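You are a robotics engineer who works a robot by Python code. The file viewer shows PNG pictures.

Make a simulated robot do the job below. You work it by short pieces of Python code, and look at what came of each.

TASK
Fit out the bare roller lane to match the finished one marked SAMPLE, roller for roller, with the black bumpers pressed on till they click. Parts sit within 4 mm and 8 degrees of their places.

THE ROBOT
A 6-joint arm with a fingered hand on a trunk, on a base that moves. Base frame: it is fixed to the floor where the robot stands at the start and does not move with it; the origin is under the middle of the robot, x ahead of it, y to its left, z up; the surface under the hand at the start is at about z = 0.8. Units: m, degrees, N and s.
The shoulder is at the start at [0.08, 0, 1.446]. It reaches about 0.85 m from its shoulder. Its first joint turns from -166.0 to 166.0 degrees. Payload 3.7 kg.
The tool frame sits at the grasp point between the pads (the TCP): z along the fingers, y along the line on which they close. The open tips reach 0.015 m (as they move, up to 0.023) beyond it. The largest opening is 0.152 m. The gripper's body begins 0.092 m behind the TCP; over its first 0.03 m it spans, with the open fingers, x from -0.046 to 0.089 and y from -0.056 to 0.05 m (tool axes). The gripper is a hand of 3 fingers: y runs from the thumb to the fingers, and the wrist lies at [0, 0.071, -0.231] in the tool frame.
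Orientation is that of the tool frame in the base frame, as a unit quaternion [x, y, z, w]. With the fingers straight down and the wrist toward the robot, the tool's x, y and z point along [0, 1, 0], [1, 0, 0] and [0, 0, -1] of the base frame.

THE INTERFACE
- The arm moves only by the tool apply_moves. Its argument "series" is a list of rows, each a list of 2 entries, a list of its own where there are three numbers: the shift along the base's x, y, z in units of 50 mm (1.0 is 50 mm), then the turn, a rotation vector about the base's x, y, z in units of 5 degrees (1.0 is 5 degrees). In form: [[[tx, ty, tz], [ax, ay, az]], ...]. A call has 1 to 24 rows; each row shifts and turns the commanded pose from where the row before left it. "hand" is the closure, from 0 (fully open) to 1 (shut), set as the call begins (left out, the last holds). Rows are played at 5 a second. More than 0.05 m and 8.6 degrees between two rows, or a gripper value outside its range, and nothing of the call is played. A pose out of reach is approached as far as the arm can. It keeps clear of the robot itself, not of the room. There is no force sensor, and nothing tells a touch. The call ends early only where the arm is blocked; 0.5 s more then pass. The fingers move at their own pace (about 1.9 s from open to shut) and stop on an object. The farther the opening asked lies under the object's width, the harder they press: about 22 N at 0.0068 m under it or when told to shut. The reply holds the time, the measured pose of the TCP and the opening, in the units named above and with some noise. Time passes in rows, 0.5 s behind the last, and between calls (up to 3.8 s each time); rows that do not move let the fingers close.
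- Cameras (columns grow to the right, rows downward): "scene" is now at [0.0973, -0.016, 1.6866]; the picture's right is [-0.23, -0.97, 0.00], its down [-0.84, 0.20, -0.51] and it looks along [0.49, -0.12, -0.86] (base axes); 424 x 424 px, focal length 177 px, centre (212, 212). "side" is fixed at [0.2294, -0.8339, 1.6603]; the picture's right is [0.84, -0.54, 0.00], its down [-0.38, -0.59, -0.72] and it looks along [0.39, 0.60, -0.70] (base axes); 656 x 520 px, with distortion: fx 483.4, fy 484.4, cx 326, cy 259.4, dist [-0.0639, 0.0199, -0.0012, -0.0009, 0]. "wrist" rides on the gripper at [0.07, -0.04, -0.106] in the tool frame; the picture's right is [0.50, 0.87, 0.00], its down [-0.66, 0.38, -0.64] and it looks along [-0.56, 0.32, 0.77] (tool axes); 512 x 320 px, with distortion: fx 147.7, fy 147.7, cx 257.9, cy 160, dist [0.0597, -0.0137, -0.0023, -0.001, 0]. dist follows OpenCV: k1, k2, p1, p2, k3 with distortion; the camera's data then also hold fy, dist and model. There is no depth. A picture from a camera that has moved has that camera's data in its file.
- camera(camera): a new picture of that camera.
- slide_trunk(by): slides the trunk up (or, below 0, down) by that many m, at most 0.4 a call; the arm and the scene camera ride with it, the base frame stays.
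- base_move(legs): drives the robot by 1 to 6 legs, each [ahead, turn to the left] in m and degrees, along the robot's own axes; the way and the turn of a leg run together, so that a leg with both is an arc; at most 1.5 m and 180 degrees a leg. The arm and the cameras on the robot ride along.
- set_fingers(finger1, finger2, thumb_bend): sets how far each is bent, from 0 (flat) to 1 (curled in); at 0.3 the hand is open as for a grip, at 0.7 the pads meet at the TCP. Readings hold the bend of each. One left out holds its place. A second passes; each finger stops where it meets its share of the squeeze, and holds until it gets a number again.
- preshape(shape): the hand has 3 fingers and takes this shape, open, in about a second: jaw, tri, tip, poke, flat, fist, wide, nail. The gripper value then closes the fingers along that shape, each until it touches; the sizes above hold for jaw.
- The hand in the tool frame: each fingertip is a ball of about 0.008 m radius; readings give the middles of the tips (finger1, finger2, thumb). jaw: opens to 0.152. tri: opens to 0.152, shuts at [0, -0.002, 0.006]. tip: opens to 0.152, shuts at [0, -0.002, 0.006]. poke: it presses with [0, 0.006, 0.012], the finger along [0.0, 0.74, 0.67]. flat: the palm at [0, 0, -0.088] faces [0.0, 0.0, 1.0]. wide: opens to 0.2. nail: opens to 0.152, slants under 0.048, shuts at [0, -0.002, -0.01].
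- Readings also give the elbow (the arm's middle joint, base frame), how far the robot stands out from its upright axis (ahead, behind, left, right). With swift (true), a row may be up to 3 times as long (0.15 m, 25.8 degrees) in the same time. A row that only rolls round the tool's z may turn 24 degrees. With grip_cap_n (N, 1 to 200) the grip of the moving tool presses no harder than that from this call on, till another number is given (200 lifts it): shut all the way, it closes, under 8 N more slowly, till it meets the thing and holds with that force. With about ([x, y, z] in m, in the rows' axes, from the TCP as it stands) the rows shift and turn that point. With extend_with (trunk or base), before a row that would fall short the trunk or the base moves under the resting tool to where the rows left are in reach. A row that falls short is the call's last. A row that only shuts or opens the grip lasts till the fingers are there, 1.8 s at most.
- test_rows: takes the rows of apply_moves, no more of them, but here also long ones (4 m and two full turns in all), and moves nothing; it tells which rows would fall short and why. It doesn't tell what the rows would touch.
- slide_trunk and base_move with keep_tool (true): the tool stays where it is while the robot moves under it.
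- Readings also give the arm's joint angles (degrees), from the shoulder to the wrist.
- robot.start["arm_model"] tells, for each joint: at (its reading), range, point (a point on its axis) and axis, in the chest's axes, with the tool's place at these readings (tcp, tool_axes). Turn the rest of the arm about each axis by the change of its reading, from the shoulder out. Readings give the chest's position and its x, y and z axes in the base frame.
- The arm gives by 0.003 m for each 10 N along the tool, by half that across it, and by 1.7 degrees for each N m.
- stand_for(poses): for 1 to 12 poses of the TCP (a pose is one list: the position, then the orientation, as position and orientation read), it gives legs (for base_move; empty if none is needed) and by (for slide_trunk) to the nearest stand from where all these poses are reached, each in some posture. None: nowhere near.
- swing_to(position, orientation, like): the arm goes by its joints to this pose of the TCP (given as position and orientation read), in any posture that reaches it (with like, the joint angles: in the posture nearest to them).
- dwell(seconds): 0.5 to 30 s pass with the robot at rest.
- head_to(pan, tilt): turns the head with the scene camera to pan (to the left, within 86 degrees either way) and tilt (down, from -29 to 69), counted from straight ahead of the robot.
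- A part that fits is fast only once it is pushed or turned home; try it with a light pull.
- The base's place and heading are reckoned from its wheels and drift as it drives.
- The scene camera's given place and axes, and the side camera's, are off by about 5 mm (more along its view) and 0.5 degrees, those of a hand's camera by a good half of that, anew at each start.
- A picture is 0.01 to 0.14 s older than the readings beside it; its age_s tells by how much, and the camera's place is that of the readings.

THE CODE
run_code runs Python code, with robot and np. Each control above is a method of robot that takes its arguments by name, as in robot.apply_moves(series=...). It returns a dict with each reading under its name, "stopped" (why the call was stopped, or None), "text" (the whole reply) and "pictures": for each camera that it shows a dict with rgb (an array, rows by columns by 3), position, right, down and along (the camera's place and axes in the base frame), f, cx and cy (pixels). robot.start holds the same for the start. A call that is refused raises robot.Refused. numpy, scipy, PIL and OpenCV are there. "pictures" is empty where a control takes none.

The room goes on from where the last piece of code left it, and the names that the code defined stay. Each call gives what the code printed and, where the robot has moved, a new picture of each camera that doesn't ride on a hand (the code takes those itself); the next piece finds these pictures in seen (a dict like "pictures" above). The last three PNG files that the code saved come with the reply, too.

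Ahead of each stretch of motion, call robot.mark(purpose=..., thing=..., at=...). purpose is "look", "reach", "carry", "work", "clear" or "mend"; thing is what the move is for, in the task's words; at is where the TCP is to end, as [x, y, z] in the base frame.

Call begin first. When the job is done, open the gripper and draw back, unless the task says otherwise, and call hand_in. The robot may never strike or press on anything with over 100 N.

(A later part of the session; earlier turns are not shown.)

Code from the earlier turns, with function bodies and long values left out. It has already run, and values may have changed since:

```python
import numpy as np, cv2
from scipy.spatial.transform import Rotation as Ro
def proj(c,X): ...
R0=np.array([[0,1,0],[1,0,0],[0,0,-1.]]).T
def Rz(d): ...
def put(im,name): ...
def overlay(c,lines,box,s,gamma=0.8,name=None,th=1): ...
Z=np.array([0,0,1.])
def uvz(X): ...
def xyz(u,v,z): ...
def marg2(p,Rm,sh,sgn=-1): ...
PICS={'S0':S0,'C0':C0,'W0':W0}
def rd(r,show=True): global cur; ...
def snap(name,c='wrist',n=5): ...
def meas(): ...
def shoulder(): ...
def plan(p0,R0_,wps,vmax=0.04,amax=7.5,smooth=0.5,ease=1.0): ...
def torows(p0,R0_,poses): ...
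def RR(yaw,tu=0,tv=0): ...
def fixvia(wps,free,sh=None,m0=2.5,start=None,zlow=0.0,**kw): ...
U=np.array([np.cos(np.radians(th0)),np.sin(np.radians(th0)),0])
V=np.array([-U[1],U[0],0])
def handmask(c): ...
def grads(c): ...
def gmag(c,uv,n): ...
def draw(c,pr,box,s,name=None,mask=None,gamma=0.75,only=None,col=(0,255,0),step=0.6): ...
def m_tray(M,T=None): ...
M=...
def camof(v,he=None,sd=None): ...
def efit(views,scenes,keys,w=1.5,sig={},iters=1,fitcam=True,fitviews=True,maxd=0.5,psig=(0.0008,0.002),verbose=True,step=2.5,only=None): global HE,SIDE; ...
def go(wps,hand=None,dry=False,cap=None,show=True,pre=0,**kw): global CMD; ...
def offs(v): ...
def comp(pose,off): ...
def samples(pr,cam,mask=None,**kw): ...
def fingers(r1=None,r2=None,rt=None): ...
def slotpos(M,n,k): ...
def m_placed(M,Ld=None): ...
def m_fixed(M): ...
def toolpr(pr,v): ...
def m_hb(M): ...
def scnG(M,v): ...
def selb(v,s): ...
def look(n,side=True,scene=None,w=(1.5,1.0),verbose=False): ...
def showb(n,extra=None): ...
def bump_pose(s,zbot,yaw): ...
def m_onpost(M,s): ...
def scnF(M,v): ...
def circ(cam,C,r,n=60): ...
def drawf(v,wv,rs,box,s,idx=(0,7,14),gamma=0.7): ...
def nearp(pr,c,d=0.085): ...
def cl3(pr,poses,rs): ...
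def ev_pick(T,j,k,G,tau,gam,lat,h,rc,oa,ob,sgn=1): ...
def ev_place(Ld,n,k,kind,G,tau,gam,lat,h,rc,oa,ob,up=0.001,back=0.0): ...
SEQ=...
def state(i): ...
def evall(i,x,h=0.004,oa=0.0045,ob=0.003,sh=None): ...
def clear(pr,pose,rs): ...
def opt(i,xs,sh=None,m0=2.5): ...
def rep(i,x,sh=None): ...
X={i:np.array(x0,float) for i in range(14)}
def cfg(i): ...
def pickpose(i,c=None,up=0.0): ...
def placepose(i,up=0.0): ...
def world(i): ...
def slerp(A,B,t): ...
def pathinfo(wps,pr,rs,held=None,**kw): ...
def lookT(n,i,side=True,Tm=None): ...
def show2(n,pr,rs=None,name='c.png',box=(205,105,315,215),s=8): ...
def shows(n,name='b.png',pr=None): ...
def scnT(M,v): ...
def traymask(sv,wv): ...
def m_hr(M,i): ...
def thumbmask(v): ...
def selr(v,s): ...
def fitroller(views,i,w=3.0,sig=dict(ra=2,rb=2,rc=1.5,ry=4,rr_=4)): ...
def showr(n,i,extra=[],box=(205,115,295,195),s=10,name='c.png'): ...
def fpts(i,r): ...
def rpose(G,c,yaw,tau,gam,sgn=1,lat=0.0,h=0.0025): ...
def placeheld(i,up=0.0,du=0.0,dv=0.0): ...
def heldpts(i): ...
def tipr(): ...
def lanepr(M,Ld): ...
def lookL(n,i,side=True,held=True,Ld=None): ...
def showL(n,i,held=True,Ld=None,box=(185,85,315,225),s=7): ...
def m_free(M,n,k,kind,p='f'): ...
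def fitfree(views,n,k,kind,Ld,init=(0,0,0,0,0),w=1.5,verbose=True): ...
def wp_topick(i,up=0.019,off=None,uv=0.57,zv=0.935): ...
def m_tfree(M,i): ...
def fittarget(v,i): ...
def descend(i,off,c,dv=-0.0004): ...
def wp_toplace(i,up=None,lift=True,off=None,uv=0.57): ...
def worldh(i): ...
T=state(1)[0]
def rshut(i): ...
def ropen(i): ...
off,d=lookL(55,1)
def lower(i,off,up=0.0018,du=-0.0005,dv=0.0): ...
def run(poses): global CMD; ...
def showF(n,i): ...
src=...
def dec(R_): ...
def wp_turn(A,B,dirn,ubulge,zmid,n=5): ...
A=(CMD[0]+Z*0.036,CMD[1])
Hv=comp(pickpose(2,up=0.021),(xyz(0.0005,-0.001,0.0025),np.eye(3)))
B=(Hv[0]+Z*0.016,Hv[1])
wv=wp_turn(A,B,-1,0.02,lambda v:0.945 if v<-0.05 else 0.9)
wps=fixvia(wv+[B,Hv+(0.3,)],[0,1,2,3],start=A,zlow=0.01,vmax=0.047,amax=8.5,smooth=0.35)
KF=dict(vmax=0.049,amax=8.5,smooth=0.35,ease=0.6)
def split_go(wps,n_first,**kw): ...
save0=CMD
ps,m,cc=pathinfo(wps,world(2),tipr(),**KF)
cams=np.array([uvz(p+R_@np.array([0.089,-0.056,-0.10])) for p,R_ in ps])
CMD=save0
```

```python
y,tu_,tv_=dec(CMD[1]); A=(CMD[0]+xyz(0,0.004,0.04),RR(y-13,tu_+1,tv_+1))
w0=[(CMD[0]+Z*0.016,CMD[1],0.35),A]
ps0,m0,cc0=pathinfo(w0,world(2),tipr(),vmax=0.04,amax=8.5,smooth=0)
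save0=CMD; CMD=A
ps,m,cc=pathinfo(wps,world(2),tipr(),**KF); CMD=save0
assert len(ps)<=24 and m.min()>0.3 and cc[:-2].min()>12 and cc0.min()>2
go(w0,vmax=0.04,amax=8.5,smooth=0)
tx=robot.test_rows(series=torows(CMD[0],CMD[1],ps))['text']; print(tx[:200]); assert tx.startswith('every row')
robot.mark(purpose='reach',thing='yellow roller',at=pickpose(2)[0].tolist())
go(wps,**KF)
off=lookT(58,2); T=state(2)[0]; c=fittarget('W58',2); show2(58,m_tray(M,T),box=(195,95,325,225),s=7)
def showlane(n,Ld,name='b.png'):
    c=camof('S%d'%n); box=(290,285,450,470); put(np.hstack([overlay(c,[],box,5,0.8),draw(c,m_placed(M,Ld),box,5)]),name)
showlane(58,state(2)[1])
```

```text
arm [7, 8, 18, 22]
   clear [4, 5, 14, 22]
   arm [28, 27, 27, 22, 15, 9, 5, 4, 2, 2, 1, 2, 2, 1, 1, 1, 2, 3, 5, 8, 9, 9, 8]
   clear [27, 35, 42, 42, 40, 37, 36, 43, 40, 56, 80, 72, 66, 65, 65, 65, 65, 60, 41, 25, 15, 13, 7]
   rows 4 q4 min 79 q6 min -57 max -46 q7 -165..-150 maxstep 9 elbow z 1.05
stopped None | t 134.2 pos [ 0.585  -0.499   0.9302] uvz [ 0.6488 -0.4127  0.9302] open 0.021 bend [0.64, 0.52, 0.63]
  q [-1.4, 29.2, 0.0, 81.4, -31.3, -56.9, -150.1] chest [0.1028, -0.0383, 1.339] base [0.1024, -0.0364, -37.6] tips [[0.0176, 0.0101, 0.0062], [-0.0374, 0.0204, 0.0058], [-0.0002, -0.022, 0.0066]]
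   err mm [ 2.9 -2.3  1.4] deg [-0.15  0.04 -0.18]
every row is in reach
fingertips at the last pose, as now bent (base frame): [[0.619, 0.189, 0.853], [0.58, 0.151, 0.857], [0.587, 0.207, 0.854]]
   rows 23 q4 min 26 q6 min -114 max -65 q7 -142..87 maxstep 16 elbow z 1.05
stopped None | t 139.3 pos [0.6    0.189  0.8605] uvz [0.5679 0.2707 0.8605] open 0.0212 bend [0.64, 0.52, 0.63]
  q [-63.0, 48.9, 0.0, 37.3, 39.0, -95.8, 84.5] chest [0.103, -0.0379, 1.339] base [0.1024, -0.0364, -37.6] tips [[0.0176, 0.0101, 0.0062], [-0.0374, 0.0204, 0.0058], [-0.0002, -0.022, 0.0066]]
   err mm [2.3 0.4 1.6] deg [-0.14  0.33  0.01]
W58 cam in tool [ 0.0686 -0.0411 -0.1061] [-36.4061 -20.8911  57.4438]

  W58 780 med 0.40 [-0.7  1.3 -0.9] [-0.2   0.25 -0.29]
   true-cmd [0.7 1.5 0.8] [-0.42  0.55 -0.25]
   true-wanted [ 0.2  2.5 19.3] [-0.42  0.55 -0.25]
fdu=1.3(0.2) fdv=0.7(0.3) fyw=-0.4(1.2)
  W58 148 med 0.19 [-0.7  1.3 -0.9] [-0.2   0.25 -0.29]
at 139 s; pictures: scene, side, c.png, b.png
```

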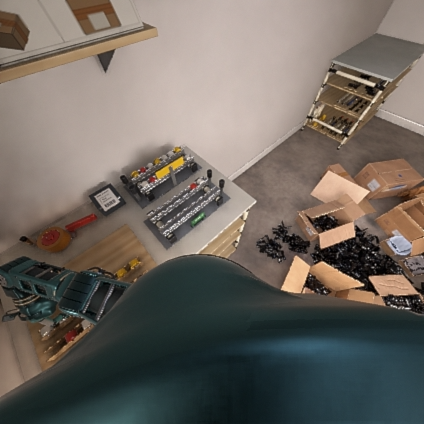

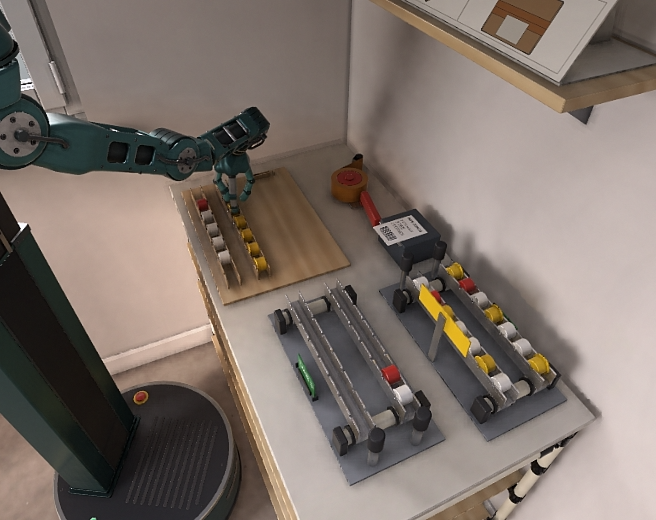

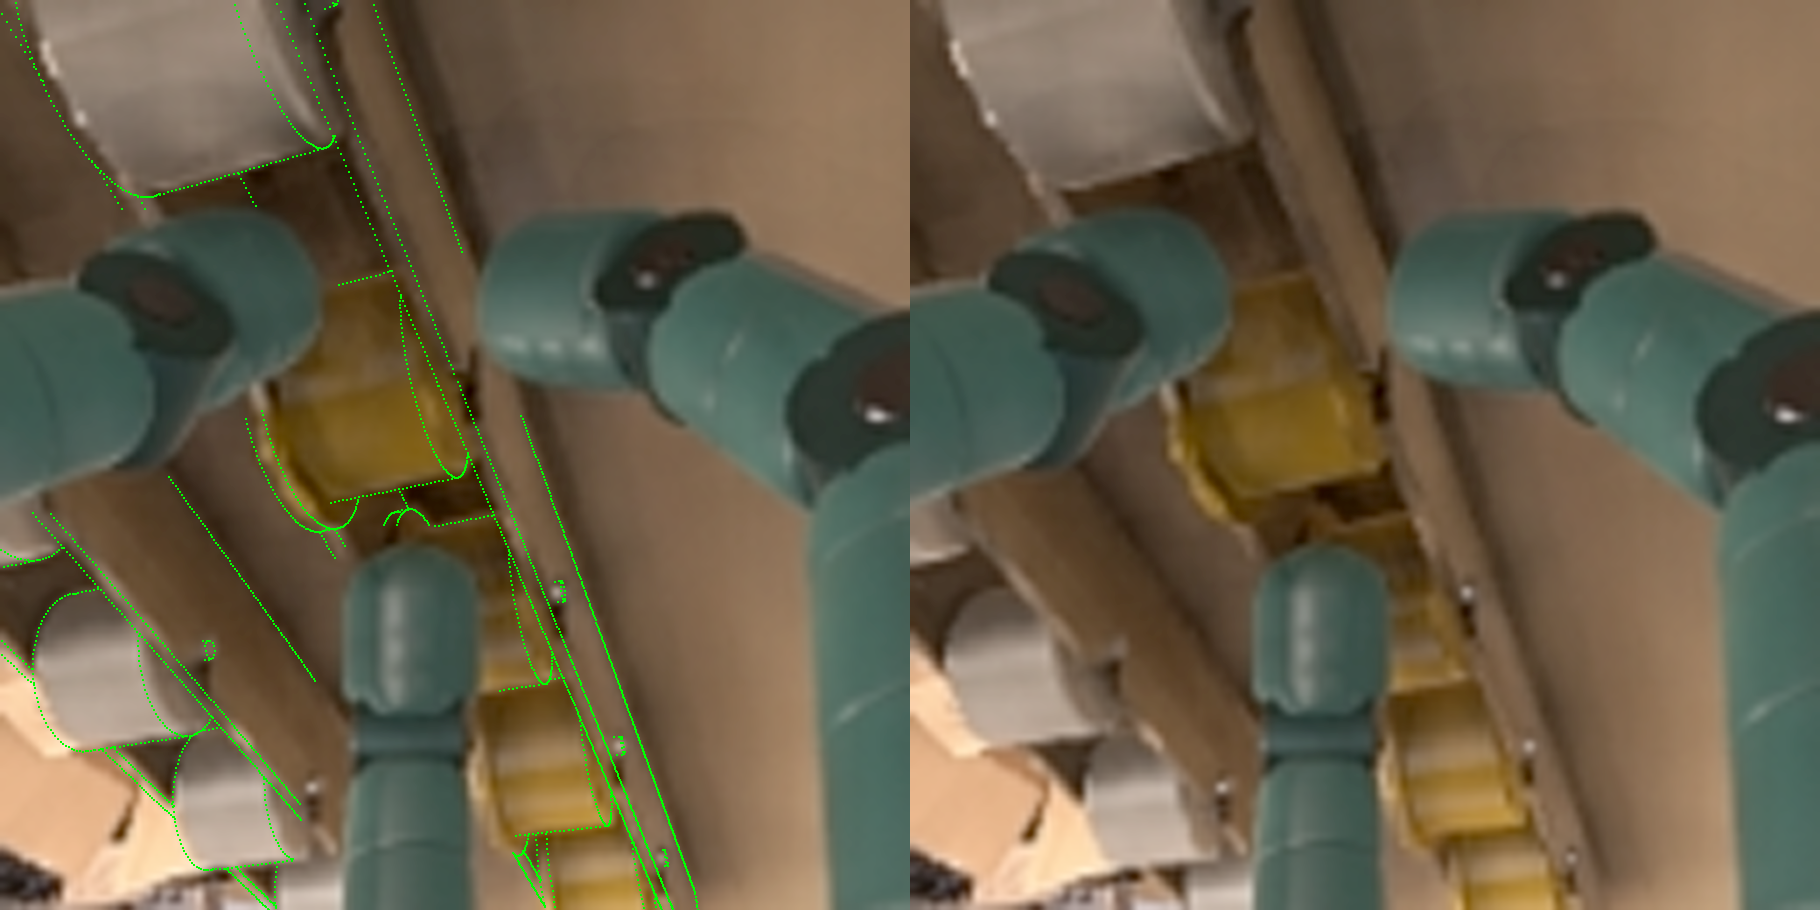

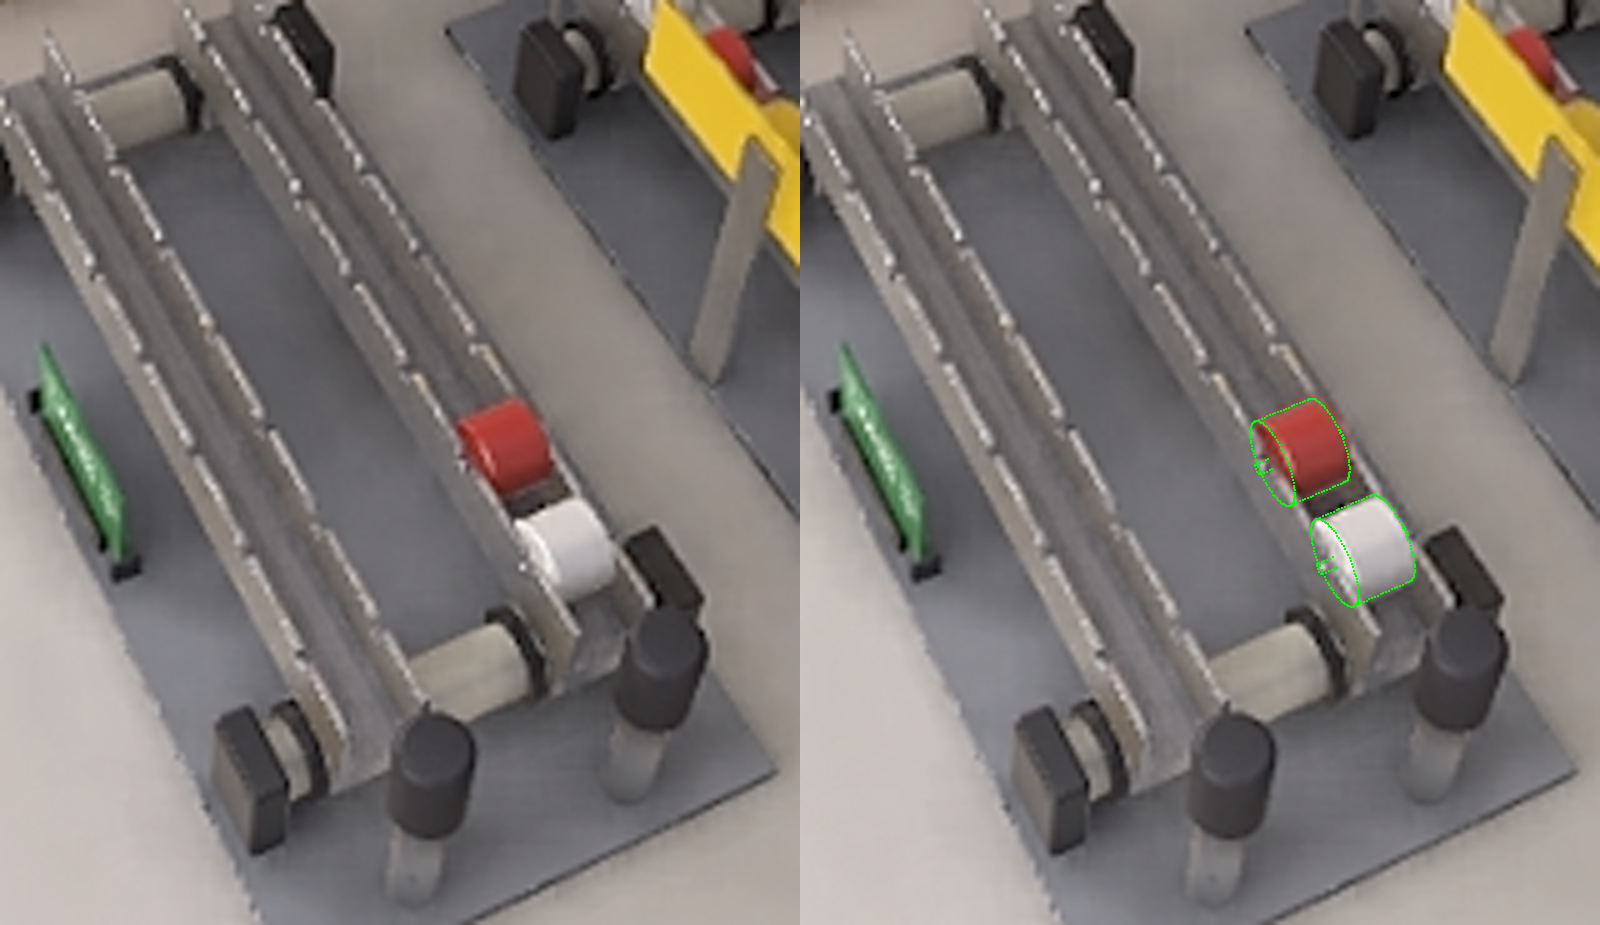

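```python
src='''
def fitview(v,pr,maxd=0.4,span=4.0,verbose=True):
    "robust hand pose from one wrist picture: search the shift first, then refine"
    PICS[v]['dp']=np.zeros(6); c=camof(v); grads(PICS[v]); c['G']=PICS[v]['G']
    s=samples(pr,c,handmask(PICS[v]),step=3.0,maxd=maxd)
    Jx=np.array([np.nan_to_num(proj(c,s['X']-e*1e-4)-s['uv'])/0.1 for e in np.eye(3)])
    g=np.arange(-span,span+0.01,0.67); Dx=np.array(np.meshgrid(g,g,g)).reshape(3,-1).T
    sc=np.concatenate([np.sqrt(np.minimum(gmag(c,s['uv'][None]+np.einsum('mk,knd->mnd',D,Jx),s['n']),30)).sum(1) for D in np.array_split(Dx,8)])
    sc=sc*(1-0.0015*(Dx**2).sum(1)); PICS[v]['dp']=np.r_[Dx[sc.argmax()]*1e-3,0,0,0]
    for ww in (1.2,0.9): efit([v],lambda M,v:pr,[],w=ww,fitcam=False,iters=2,psig=(0.003,0.003),maxd=maxd,verbose=verbose and ww<1)
def lookT(n,i,side=True,Tm=None,new=True):
    v='W%d'%n; Tm=state(i)[0] if Tm is None else Tm
    if new:
        snap(v)
        if side: snap('S%d'%n,'side',5)
    fitview(v,m_tray(M,Tm))
    o=offs(v); hp,hR=camof(v)['hand']; P=pickpose(i); print('   true-wanted',(uvz(hp-P[0])*1e3).round(1),uvz(Ro.from_matrix(hR@P[1].T).as_rotvec(degrees=True)).round(2))
    return o
'''
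open('lib12.py','a').write(src); exec(src)
off=lookT(58,2,new=False); c=fittarget('W58',2); show2(58,m_tray(M,T),box=(195,95,325,225),s=7)
draw(camof('W58'),m_tray(M,T),(0,0,512,320),3,'a.png',handmask(W58));
```

```text
W58 915 med 0.23 [-1.9  1.5 -0.1] [ 0.01  0.19 -0.03]
   true-cmd [-0.4  1.6  1.6] [-0.2   0.48  0.  ]
   true-wanted [-0.9  2.6 20.1] [-0.2   0.48  0.  ]
fdu=-0.1(0.2) fdv=0.3(0.3) fyw=-0.3(1.1)
  W58 157 med 0.13 [-1.9  1.5 -0.1] [ 0.01  0.19 -0.03]
at 139 s; pictures: c.png, a.png
```

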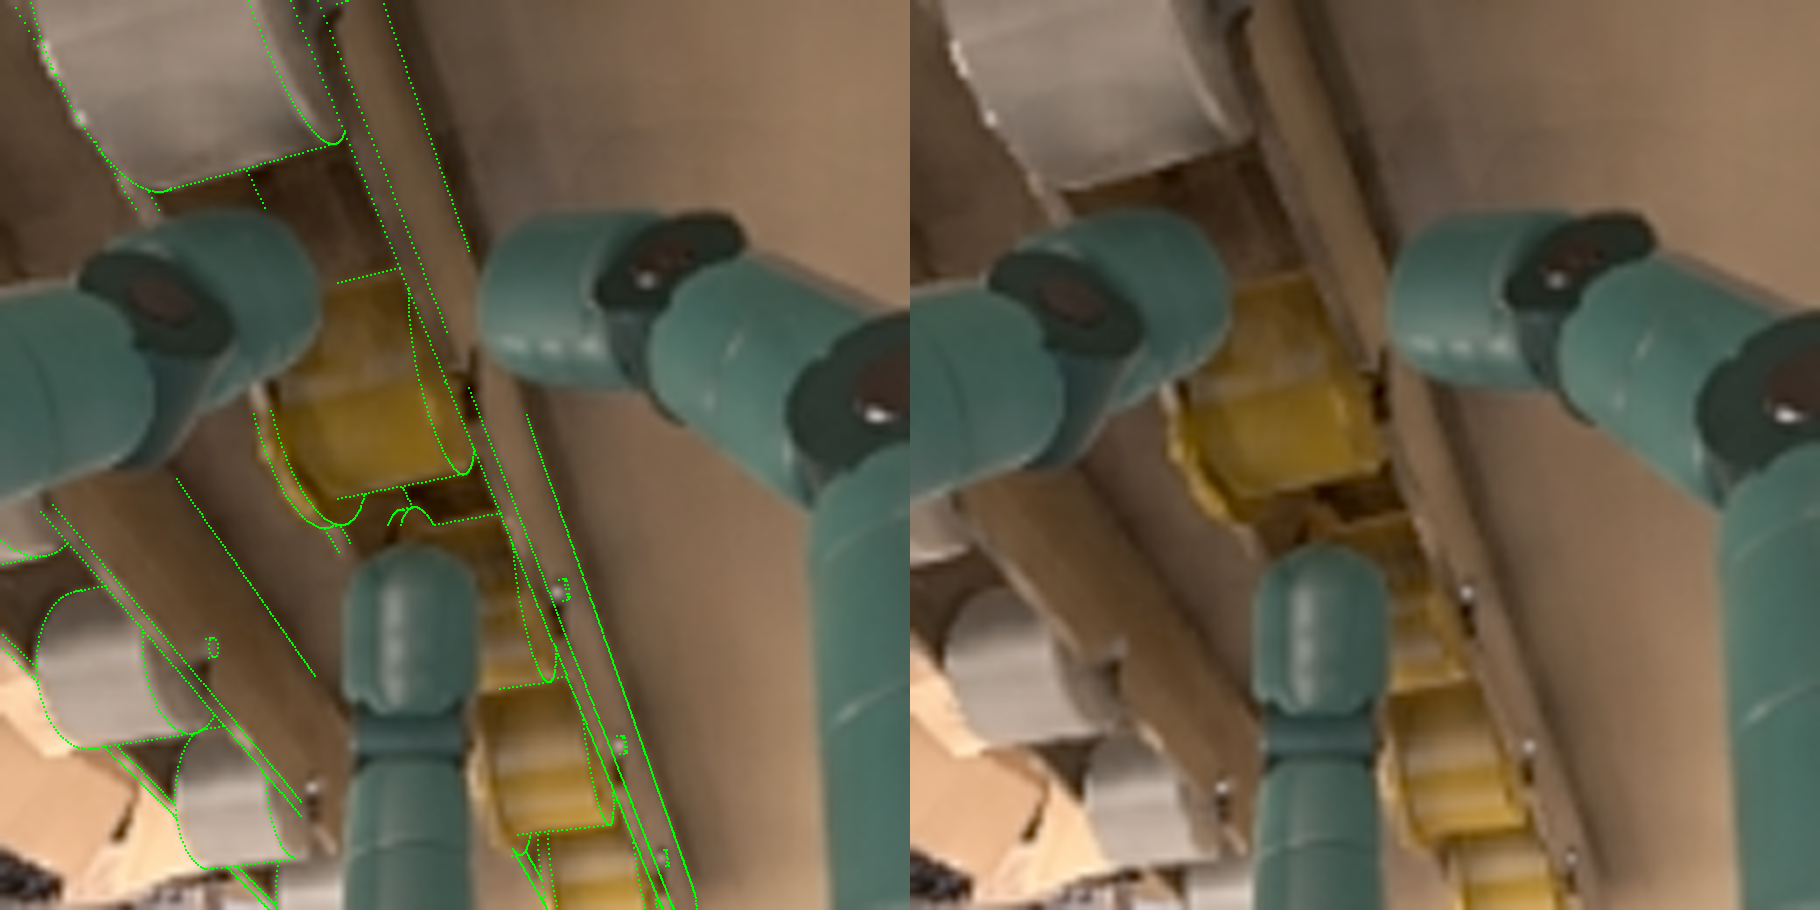

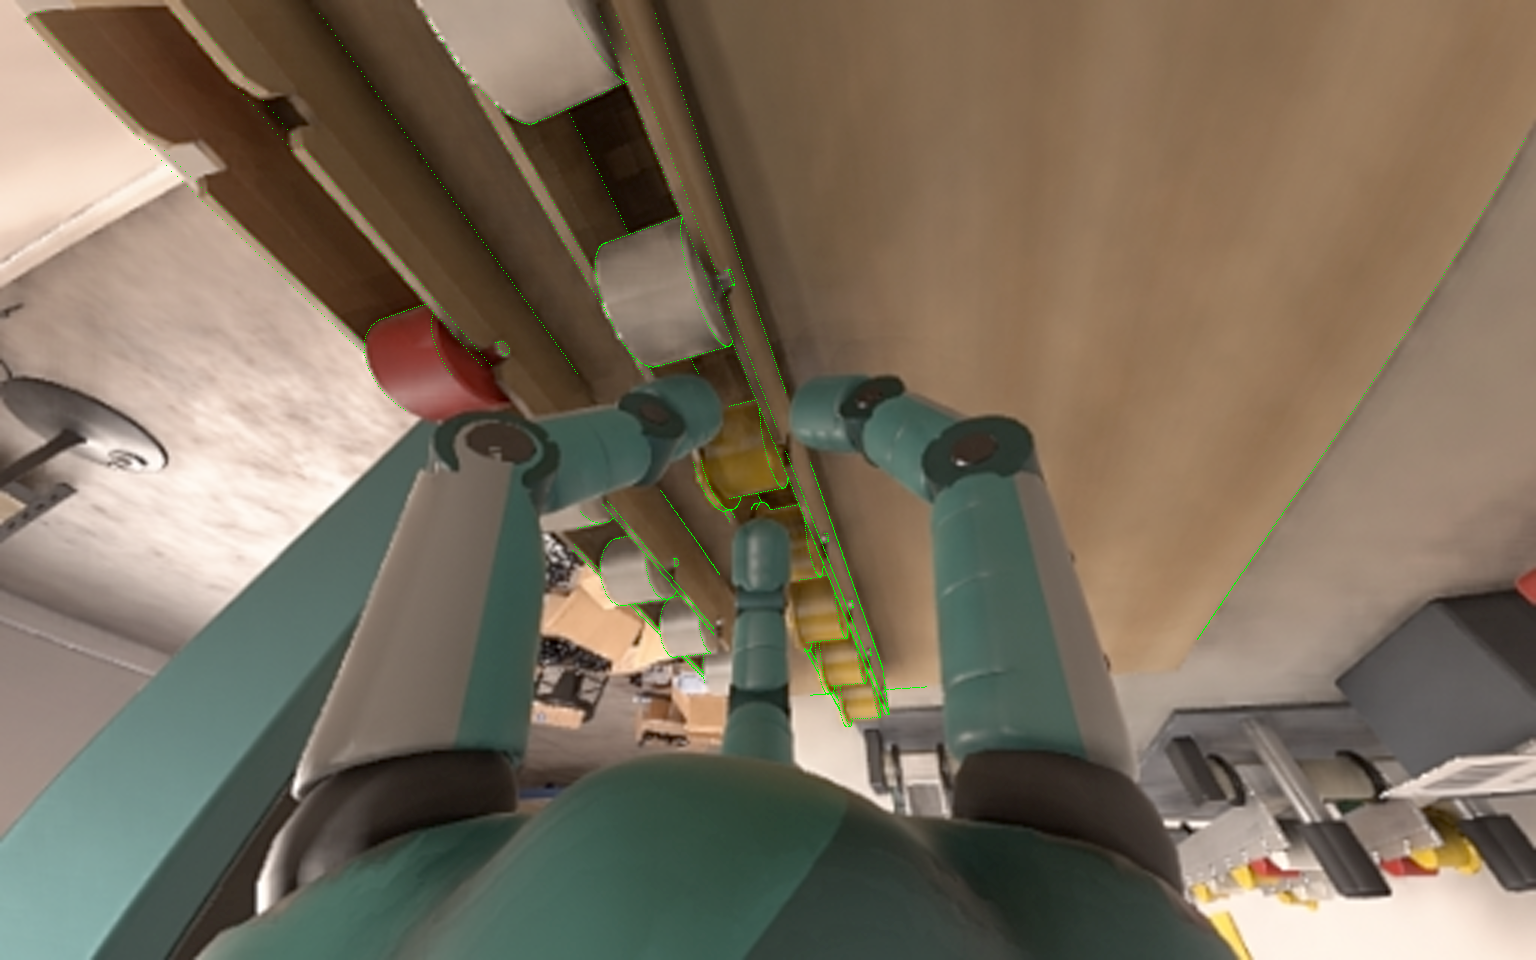

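```python
src='''
def grasp(n,i,off,c,du=0.0):
    sgn=SEQ[i][3]; descend(i,off,c+U*du,dv=0.0002*sgn)
    o2=lookT(n,i); e=uvz(camof('W%d'%n)['hand'][0]-pickpose(i,c)[0])*1e3; print('   vs roller',e.round(1))
    assert np.abs(e[:2]).max()<1.5 and -1.8<e[2]<1.5
    fingers(*rshut(i)); print('   radii',np.round(np.array(tipr())*1e3,1))
    snap('W%d'%(n+1)); snap('S%d'%(n+1),'side',5)
    put(np.hstack([overlay(PICS['W%d'%k],[],(195,112,295,215),7,0.75) for k in (n,n+1)]),'c.png')
    d=(PICS['S%d'%(n+1)]['rgb'].astype(float)-PICS['S%d'%n]['rgb'].astype(float)); put(cv2.resize(np.clip(128+3*d,0,255).astype(np.uint8)[150:320,160:370],None,fx=3,fy=3,interpolation=cv2.INTER_CUBIC),'a.png')
'''
open('lib12.py','a').write(src); exec(src)
grasp(59,2,off,c)
```

```text
rows 3 q4 min 34 q6 min -96 max -92 q7 82..85 maxstep 3 elbow z 1.13
stopped None | t 140.2 pos [0.5999 0.1858 0.839 ] uvz [0.5682 0.2675 0.839 ] open 0.0212 bend [0.64, 0.52, 0.63]
  q [-62.7, 49.4, 0.0, 31.6, 38.8, -91.6, 80.7] chest [0.103, -0.0377, 1.339] base [0.1024, -0.0364, -37.6] tips [[0.0176, 0.0101, 0.0062], [-0.0374, 0.0204, 0.0058], [-0.0002, -0.022, 0.0066]]
   err mm [ 1.8 -0.3  0.2] deg [0.16 0.29 0.01]
W59 cam in tool [ 0.0678 -0.0415 -0.1079] [-36.3297 -21.0836  57.3954]

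  W59 883 med 0.23 [-1.7  1.8  0.3] [-0.06  0.19 -0.03]
   true-cmd [-1.3  1.4  1.6] [ 0.03  0.55 -0.02]
   true-wanted [-1.  -0.2 -0. ] [ 0.23  0.07 -0.02]
   vs roller [-0.9 -0.5 -0. ]
stopped None | t 141.4 pos [0.5982 0.1868 0.8394] uvz [0.5664 0.2682 0.8394] open 0.0149 bend [0.64, 0.55, 0.67]
  q [-62.7, 49.3, 0.0, 31.8, 38.8, -91.7, 80.8] chest [0.1027, -0.038, 1.339] base [0.1024, -0.0364, -37.6] tips [[0.0176, 0.0101, 0.0062], [-0.0306, 0.0177, 0.0073], [-0.0001, -0.0144, 0.007]]
   radii [20.3 35.4 14.4]
W60 cam in tool [ 0.069  -0.0398 -0.1063] [-36.2953 -20.997   57.5257]
at 141 s; pictures: scene, side, c.png, a.png
```

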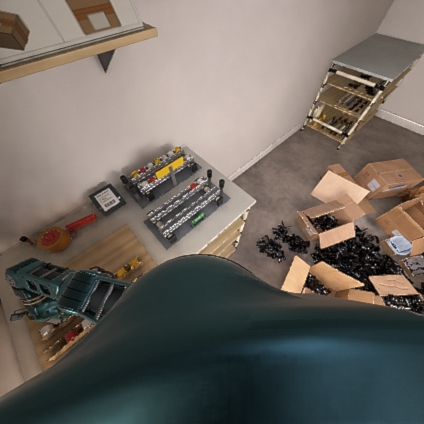

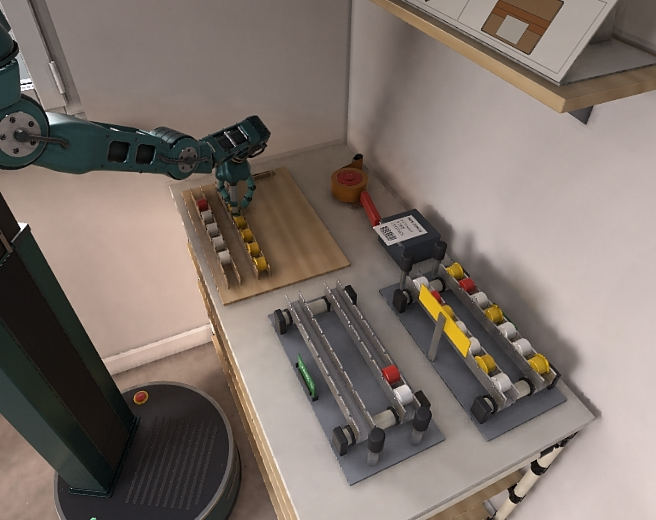

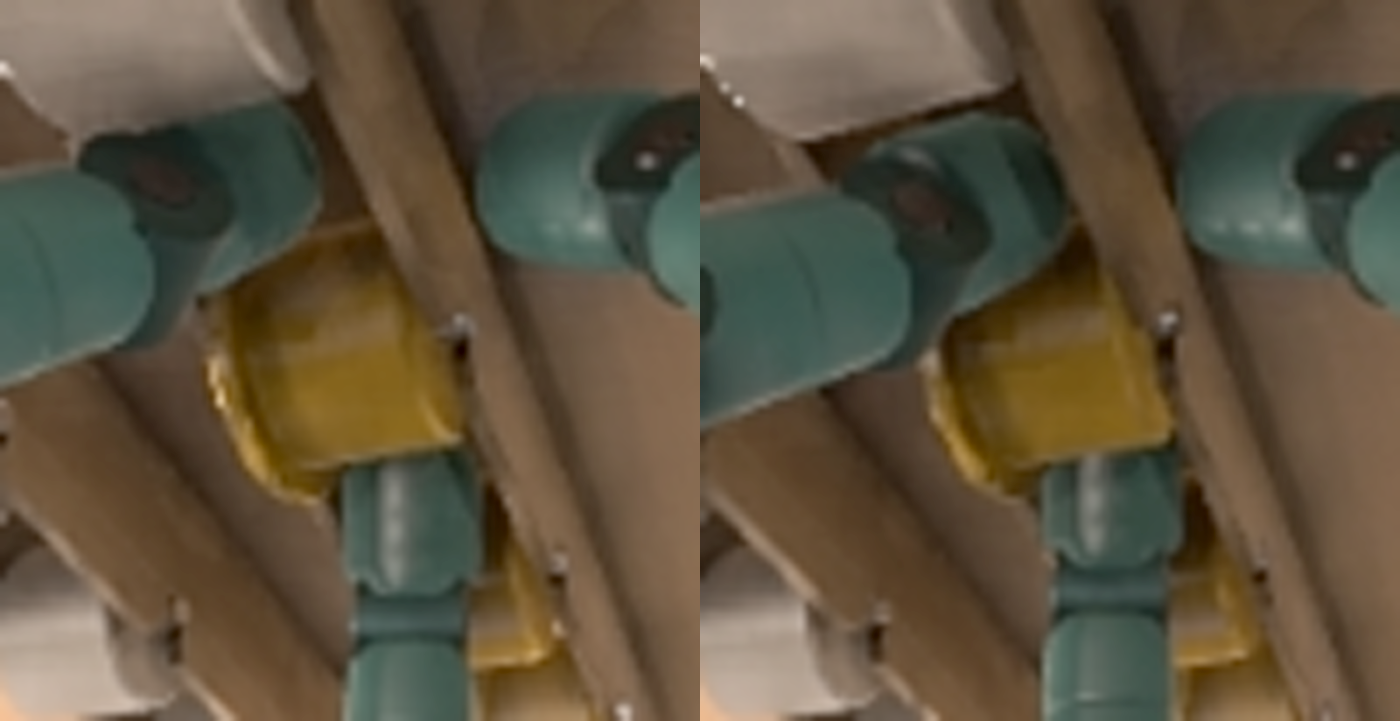

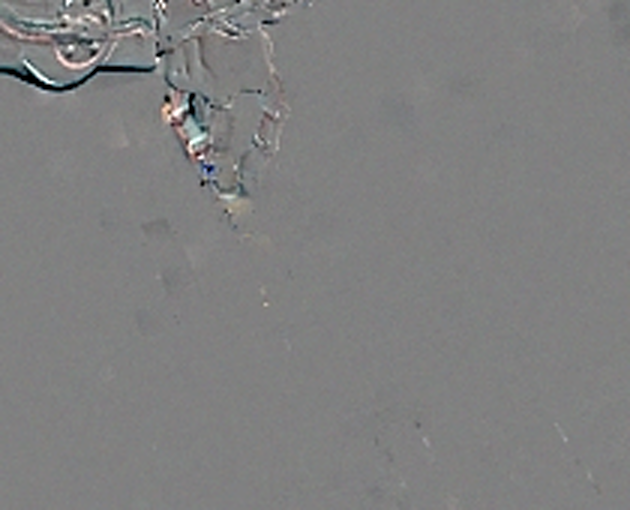

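```python
src='''
def lift(n,i,dz=0.046):
    name={'W':'white','R':'red','Y':'yellow'}[SEQ[i][2][0]]+' roller'
    robot.mark(purpose='carry',thing=name,at=placepose(i)[0].tolist())
    go([(CMD[0]+Z*0.012,CMD[1],0.3),(CMD[0]+Z*dz,CMD[1])],vmax=0.035,smooth=0)
    v='W%d'%n; snap(v); M.update(ra=-2.2,rb=0.3,rc=-0.3,ry=-2,rr_=0)
    D=fitroller([v],i,w=2.5,sig=dict(ra=1.5,rb=1,rc=0.7,ry=4,rr_=4)); showr(n,i,name='a.png',s=7); print('   radii',np.round(np.array(tipr())*1e3,1))
    assert len(D[v][1]['I'])>150 and abs(M['ra'])<4.5 and abs(M['rb'])<3 and abs(M['ry'])<8 and abs(M['rr_'])<8
'''
open('lib12.py','a').write(src); exec(src)
lift(61,2)
OFFL=(xyz(0.0012,0.0003,0.0018),Rz(0.3))
Hv=comp(placeheld(2,0.034),OFFL); B=(Hv[0]+Z*0.016,Hv[1])
wv=wp_turn(CMD,B,+1,0.02,lambda v:0.948 if v<-0.03 else 0.9)
wps=fixvia(wv+[B,Hv+(0.3,)],[0,1,2,3],zlow=0.004,**KF)
print([ (uvz(w[0]).round(3).tolist(),np.round(dec(w[1])).tolist()) for w in wps])
ps,m,cc=pathinfo(wps,worldh(2),tipr(),heldpts(2),**KF); print(len(ps))
```

```text
rows 4 q4 min 36 q6 min -102 max -93 q7 82..90 maxstep 7 elbow z 1.13
stopped None | t 142.7 pos [0.5996 0.1868 0.8858] uvz [0.5678 0.2684 0.8858] open 0.0149 bend [0.64, 0.55, 0.67]
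  q [-62.8, 46.3, 0.0, 48.4, 39.4, -102.0, 89.3] chest [0.1027, -0.0378, 1.339] base [0.1024, -0.0364, -37.6] tips [[0.0176, 0.0101, 0.0062], [-0.0306, 0.0177, 0.0073], [-0.0001, -0.0153, 0.0053]]
   err mm [1.4 0.7 1. ] deg [-0.27 -0.16  0.14]
W61 cam in tool [ 0.0689 -0.0401 -0.1064] [-36.2232 -21.0983  57.4937]
ra=-3.1(0.1) rb=-0.7(0.3) rc=0.6(0.3) ry=-1.4(0.3) rr_=1.9(0.3) n [290] med 0.29
   radii [20.3 35.4 15.3]
   via shift [ 6.8  1.7 -1.1  2.  -4.5 11.1  0.2 -0.2  2.9 -7.4  8.1 -1.7 -0.8  1.   0.5 -0.1 -0.4 -0.5  0.1 -0.3] margins [10.  6.  3.  2.  2.  1.  1.  1.  1.  2.  1.  1.  2.  3.  3.  5. 10. 16. 22. 28. 27. 27. 17. 12. 13.]
[([0.662, 0.157, 0.896], [-21.0, -3.0, -8.0]), ([0.728, 0.015, 0.904], [15.0, -4.0, -15.0]), ([0.714, -0.131, 0.944], [53.0, -12.0, -1.0]), ([0.641, -0.245, 0.944], [89.0, -17.0, -4.0]), ([0.646, -0.368, 0.936], [126.0, -21.0, -5.0]), ([0.646, -0.368, 0.92], [126.0, -21.0, -5.0])]
   arm [10, 6, 3, 2, 2, 1, 1, 1, 1, 2, 1, 1, 2, 3, 3, 5, 10, 16, 22, 28, 27, 27, 17, 12, 13]
   clear [18, 26, 46, 56, 59, 61, 63, 66, 69, 99, 99, 99, 60, 56, 49, 42, 36, 34, 33, 30, 28, 25, 22, 14, 6]
25
at 143 s; pictures: scene, side, a.png
```

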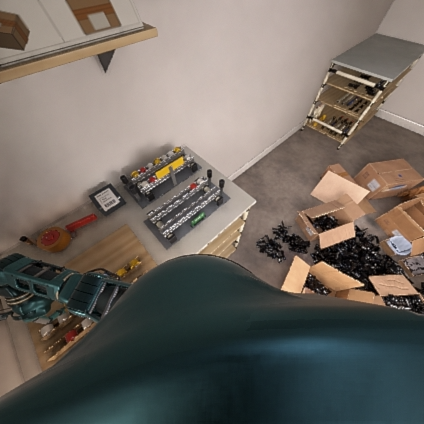

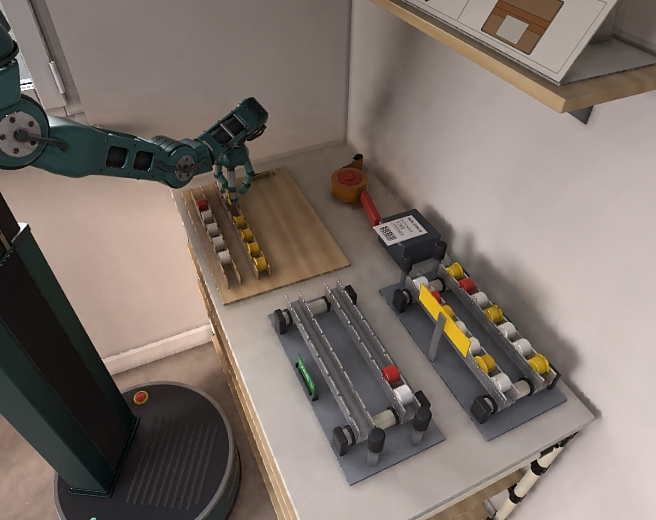

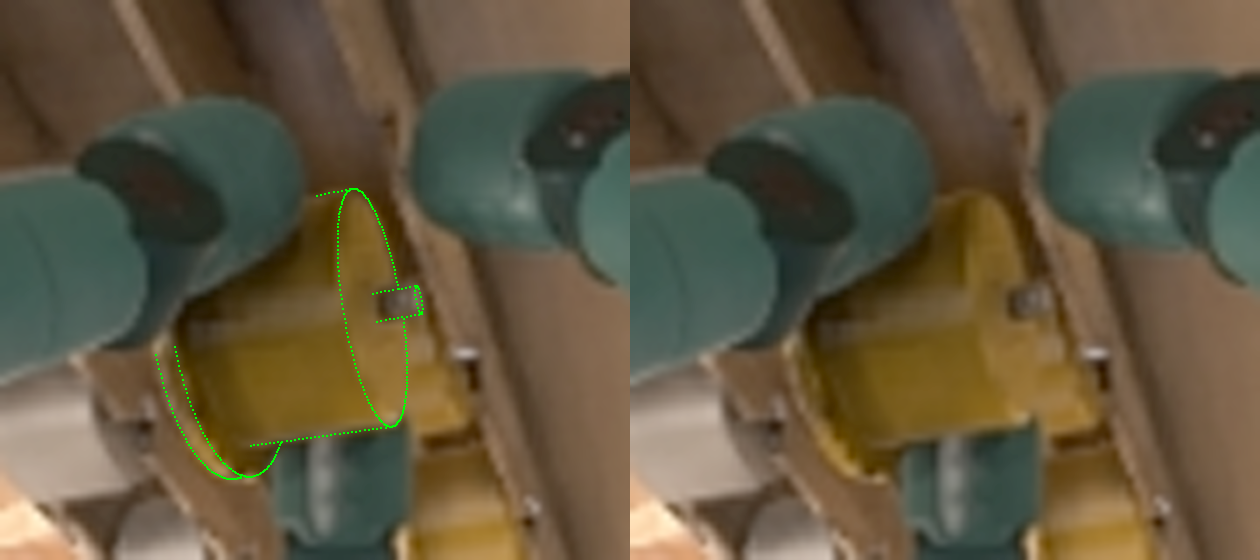

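```python
wps[-1]=Hv+(0.42,); KF2=dict(KF,amax=8.55,ease=0.5)
ps,m,cc=pathinfo(wps,worldh(2),tipr(),heldpts(2),**KF2); print(len(ps))
tx=robot.test_rows(series=torows(CMD[0],CMD[1],ps)[:24])['text']; print(tx[:60]); assert tx.startswith('every row')
go(wps,**KF2)
src='''
def lookL(n,i,side=True,held=True,Ld=None):
    v='W%d'%n; snap(v); Ld=state(i)[1] if Ld is None else Ld
    if side: snap('S%d'%n,'side',5)
    if held: fitroller([v],i,w=2.0,sig=dict(ra=1,rb=0.5,rc=0.5,ry=3,rr_=3))
    c=camof(v); m=handmask(PICS[v]).astype(np.uint8); uv=proj(c,c['hand'][0]+heldpts(i)@c['hand'][1].T)
    k=np.zeros_like(m); cv2.fillConvexPoly(k,cv2.convexHull(uv.round().astype(np.int32)),1); PICS[v]['mask']=(m|cv2.dilate(k,np.ones((5,5),np.uint8)))>0
    fitview(v,lanepr(M,Ld),maxd=0.33,span=3.4)
    o=offs(v)
    if held:
        b=toolpr(m_hr(M,i),v)[0]; c,ax=slotpos(M,*SEQ[i][1]); d=ax@(b[1]-c)*1e3; a=ax@b[2][2]
        print('   roller-seat',d.round(1),'yaw %.1f roll %.1f'%(np.degrees(a[1]),np.degrees(-a[2]))); return o,d
    return o
'''
open('lib12.py','a').write(src); exec(src)
off,d=lookL(62,2); showL(62,2)
```

```text
arm [9, 6, 3, 2, 2, 1, 1, 1, 1, 1, 1, 1, 2, 3, 4, 7, 13, 19, 26, 27, 27, 21, 11, 13]
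   clear [18, 28, 48, 57, 59, 61, 64, 66, 70, 99, 99, 69, 57, 56, 45, 39, 35, 33, 32, 29, 26, 23, 17, 6]
24
every row is in reach
fingertips at the last pose, as now be
   rows 24 q4 min 25 q6 min -114 max -60 q7 -161..82 maxstep 17 elbow z 1.05
stopped None | t 147.8 pos [ 0.5912 -0.4552  0.9203] uvz [ 0.6488 -0.3685  0.9203] open 0.0145 bend [0.64, 0.55, 0.67]
  q [-6.3, 26.8, 0.0, 84.4, -30.2, -59.9, -159.2] chest [0.1029, -0.038, 1.3394] base [0.1024, -0.0364, -37.6] tips [[0.0176, 0.0101, 0.0062], [-0.0306, 0.0177, 0.0073], [-0.0001, -0.0153, 0.0053]]
   err mm [ 2.9 -0.9  0.4] deg [ 0.12  0.03 -0.13]
W62 cam in tool [ 0.0706 -0.0398 -0.1079] [-36.3037 -20.8609  57.329 ]
ra=-3.7(0.1) rb=0.1(0.3) rc=0.2(0.3) ry=-2.3(0.3) rr_=2.0(0.3) n [305] med 0.44

  W62 905 med 0.28 [-0.6 -0.1  1.3] [0.05 0.01 0.09]
   true-cmd [ 1.7 -0.8  2.6] [0.19 0.09 0.04]
   roller-seat [ 0.  -0.5 34.2] yaw -1.1 roll -0.1
at 148 s; pictures: scene, side, c.png, b.png
```

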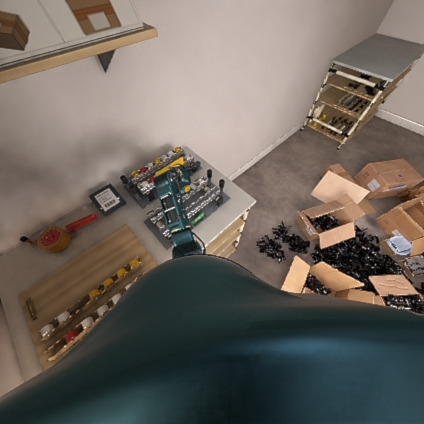

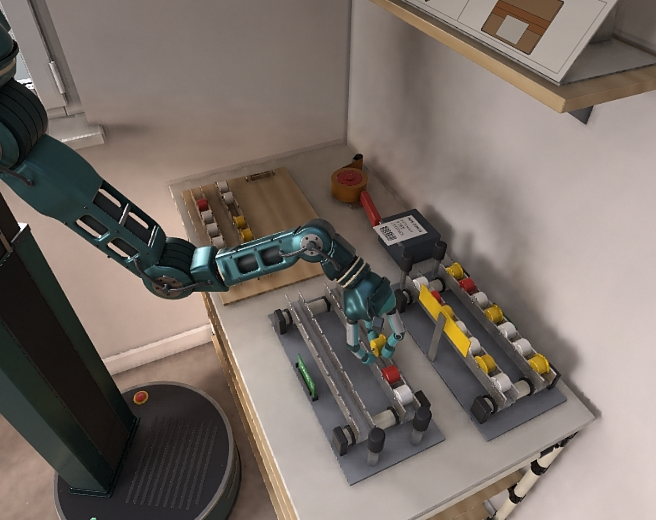

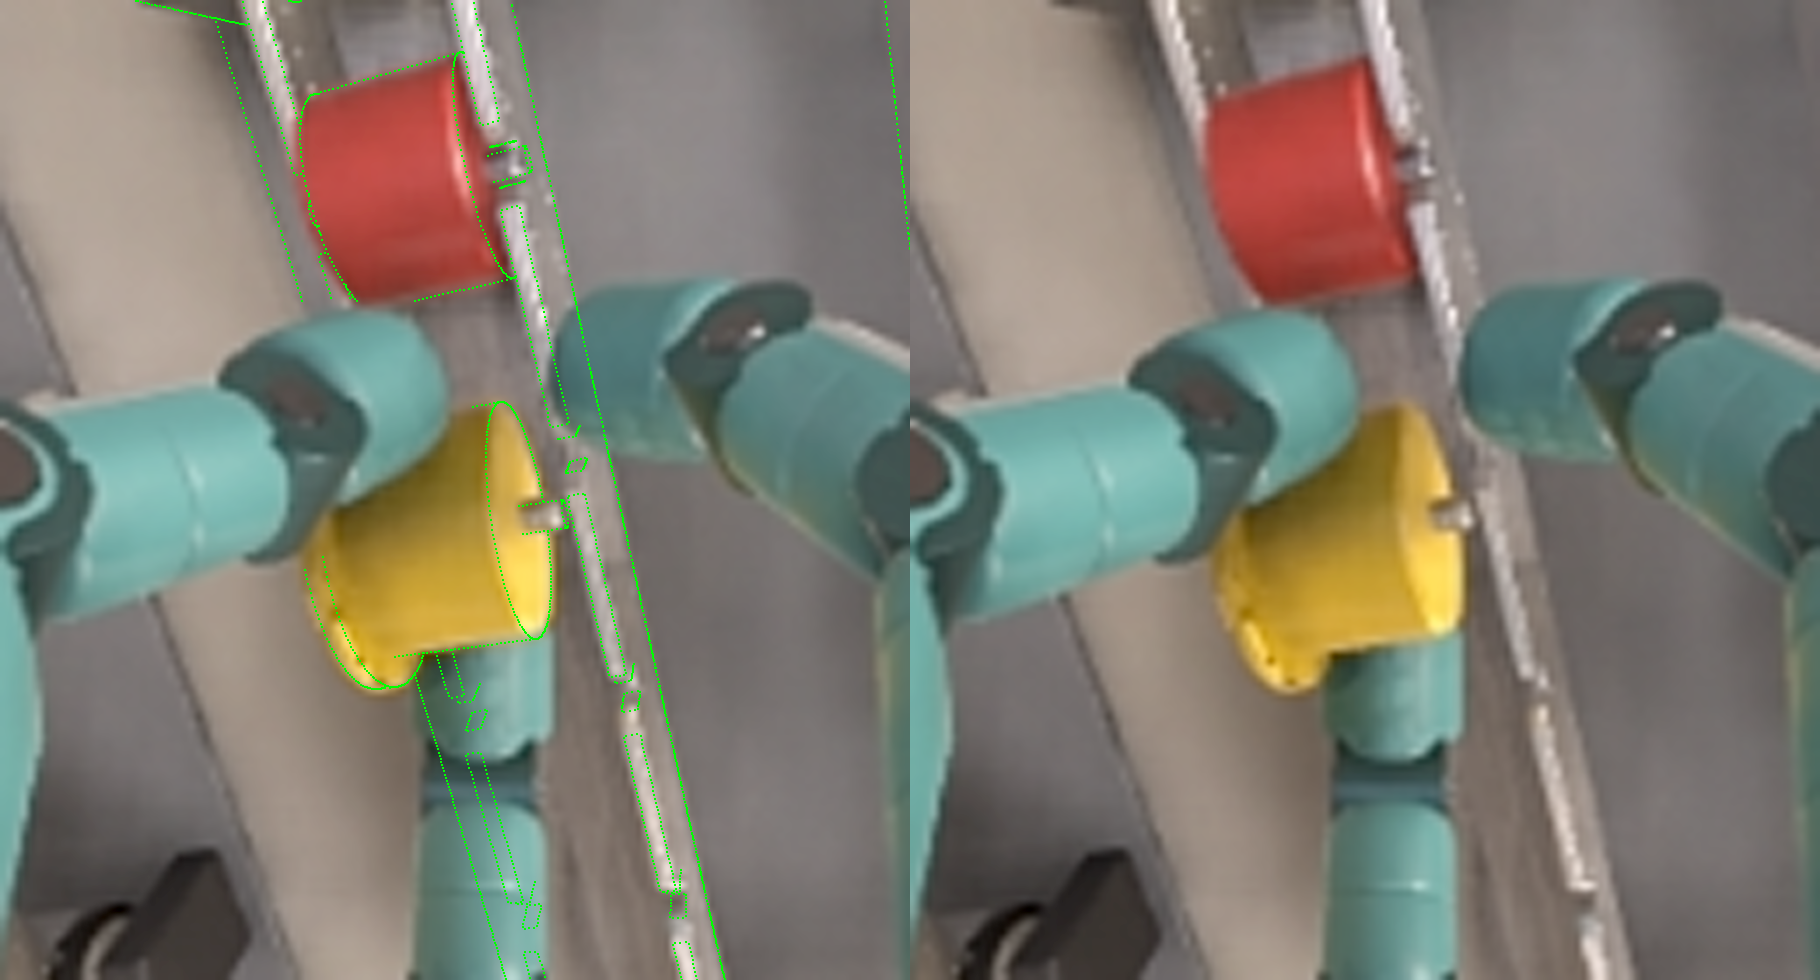

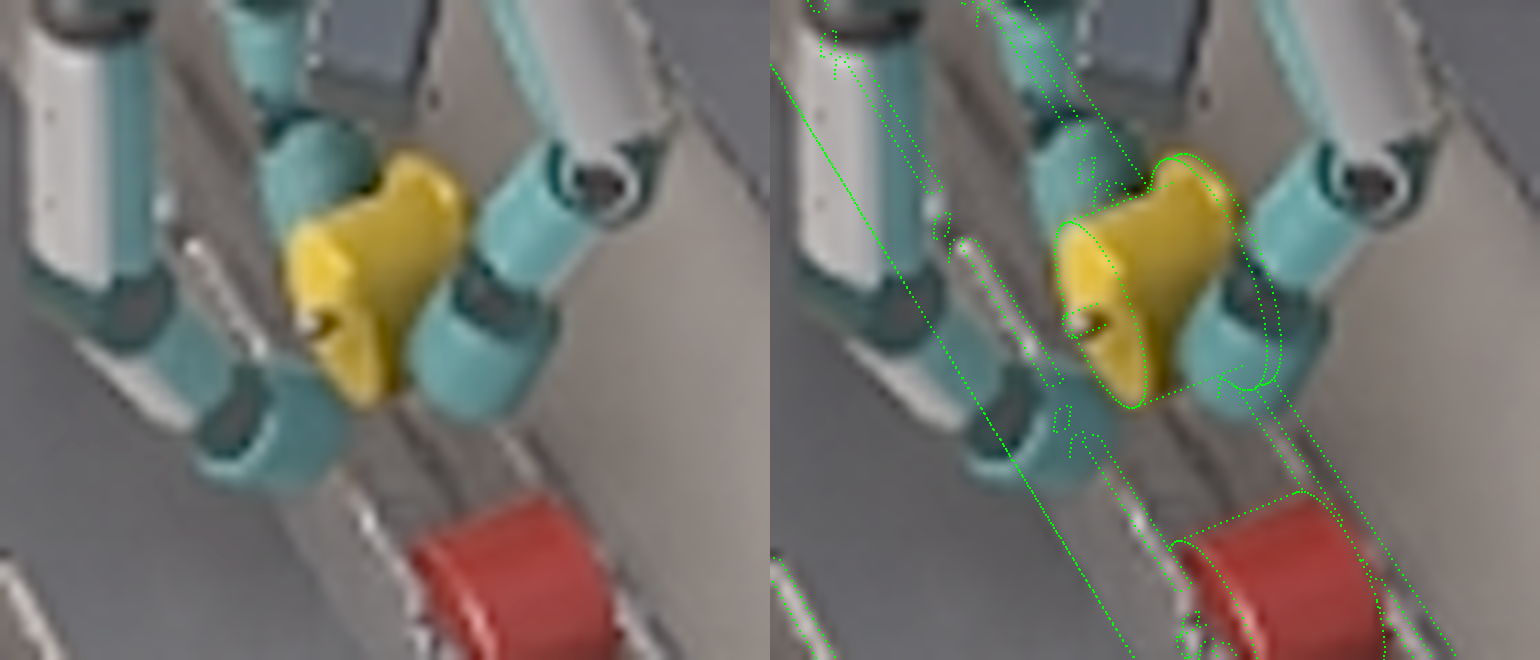

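```python
M.update(ra=-3.5,rb=-0.2,rc=0.3)
src='''
def seatcheck(n,i,init=(0,0,1.5,0,0)):
    v='W%d'%n; lookL(n,i,held=False); PICS[v]['mask']=thumbmask(v)
    f=fitfree([v],*SEQ[i][1],SEQ[i][2],state(i)[1],init=init); showF(n,i); return f
'''
open('lib12.py','a').write(src); exec(src)
lower(2,off,du=-0.0006,up=0.002); f=seatcheck(63,2)
```

```text
move [ -0.6   0.6 -32.3] arm 15.1 [(3.9, 'Bwall'), (2.0, 'Bwall'), (4.2, 'rB1')] [(3.9, 'Bwall'), (1.1, 'Bslot'), (1.7, 'rB1')]
stopped None | t 149.2 pos [ 0.5896 -0.4532  0.8897] uvz [ 0.6469 -0.3667  0.8897] open 0.0144 bend [0.64, 0.56, 0.67]
  q [-6.3, 25.1, 0.0, 80.1, -31.6, -54.1, -156.9] chest [0.1025, -0.0383, 1.3394] base [0.1024, -0.0364, -37.6] tips [[0.0176, 0.0101, 0.0062], [-0.0307, 0.0181, 0.0064], [-0.0001, -0.0153, 0.0053]]
   err mm [1.5 0.3 2.1]
W63 cam in tool [ 0.0719 -0.0397 -0.1064] [-36.2487 -20.9571  57.5534]

  W63 817 med 0.28 [0.5 0.5 1.6] [0.05 0.13 0.19]
   true-cmd [1.3 0.3 4. ] [0.01 0.35 0.2 ]
fdu=-0.2(0.4) fdv=1.7(0.5) fdz=2.0(0.9) fyw=0.4(0.6) frl=0.1(1.0)
  W63 202 med 0.14 [0.5 0.5 1.6] [0.05 0.13 0.19]
at 149 s; pictures: scene, side, c.png, b.png
```

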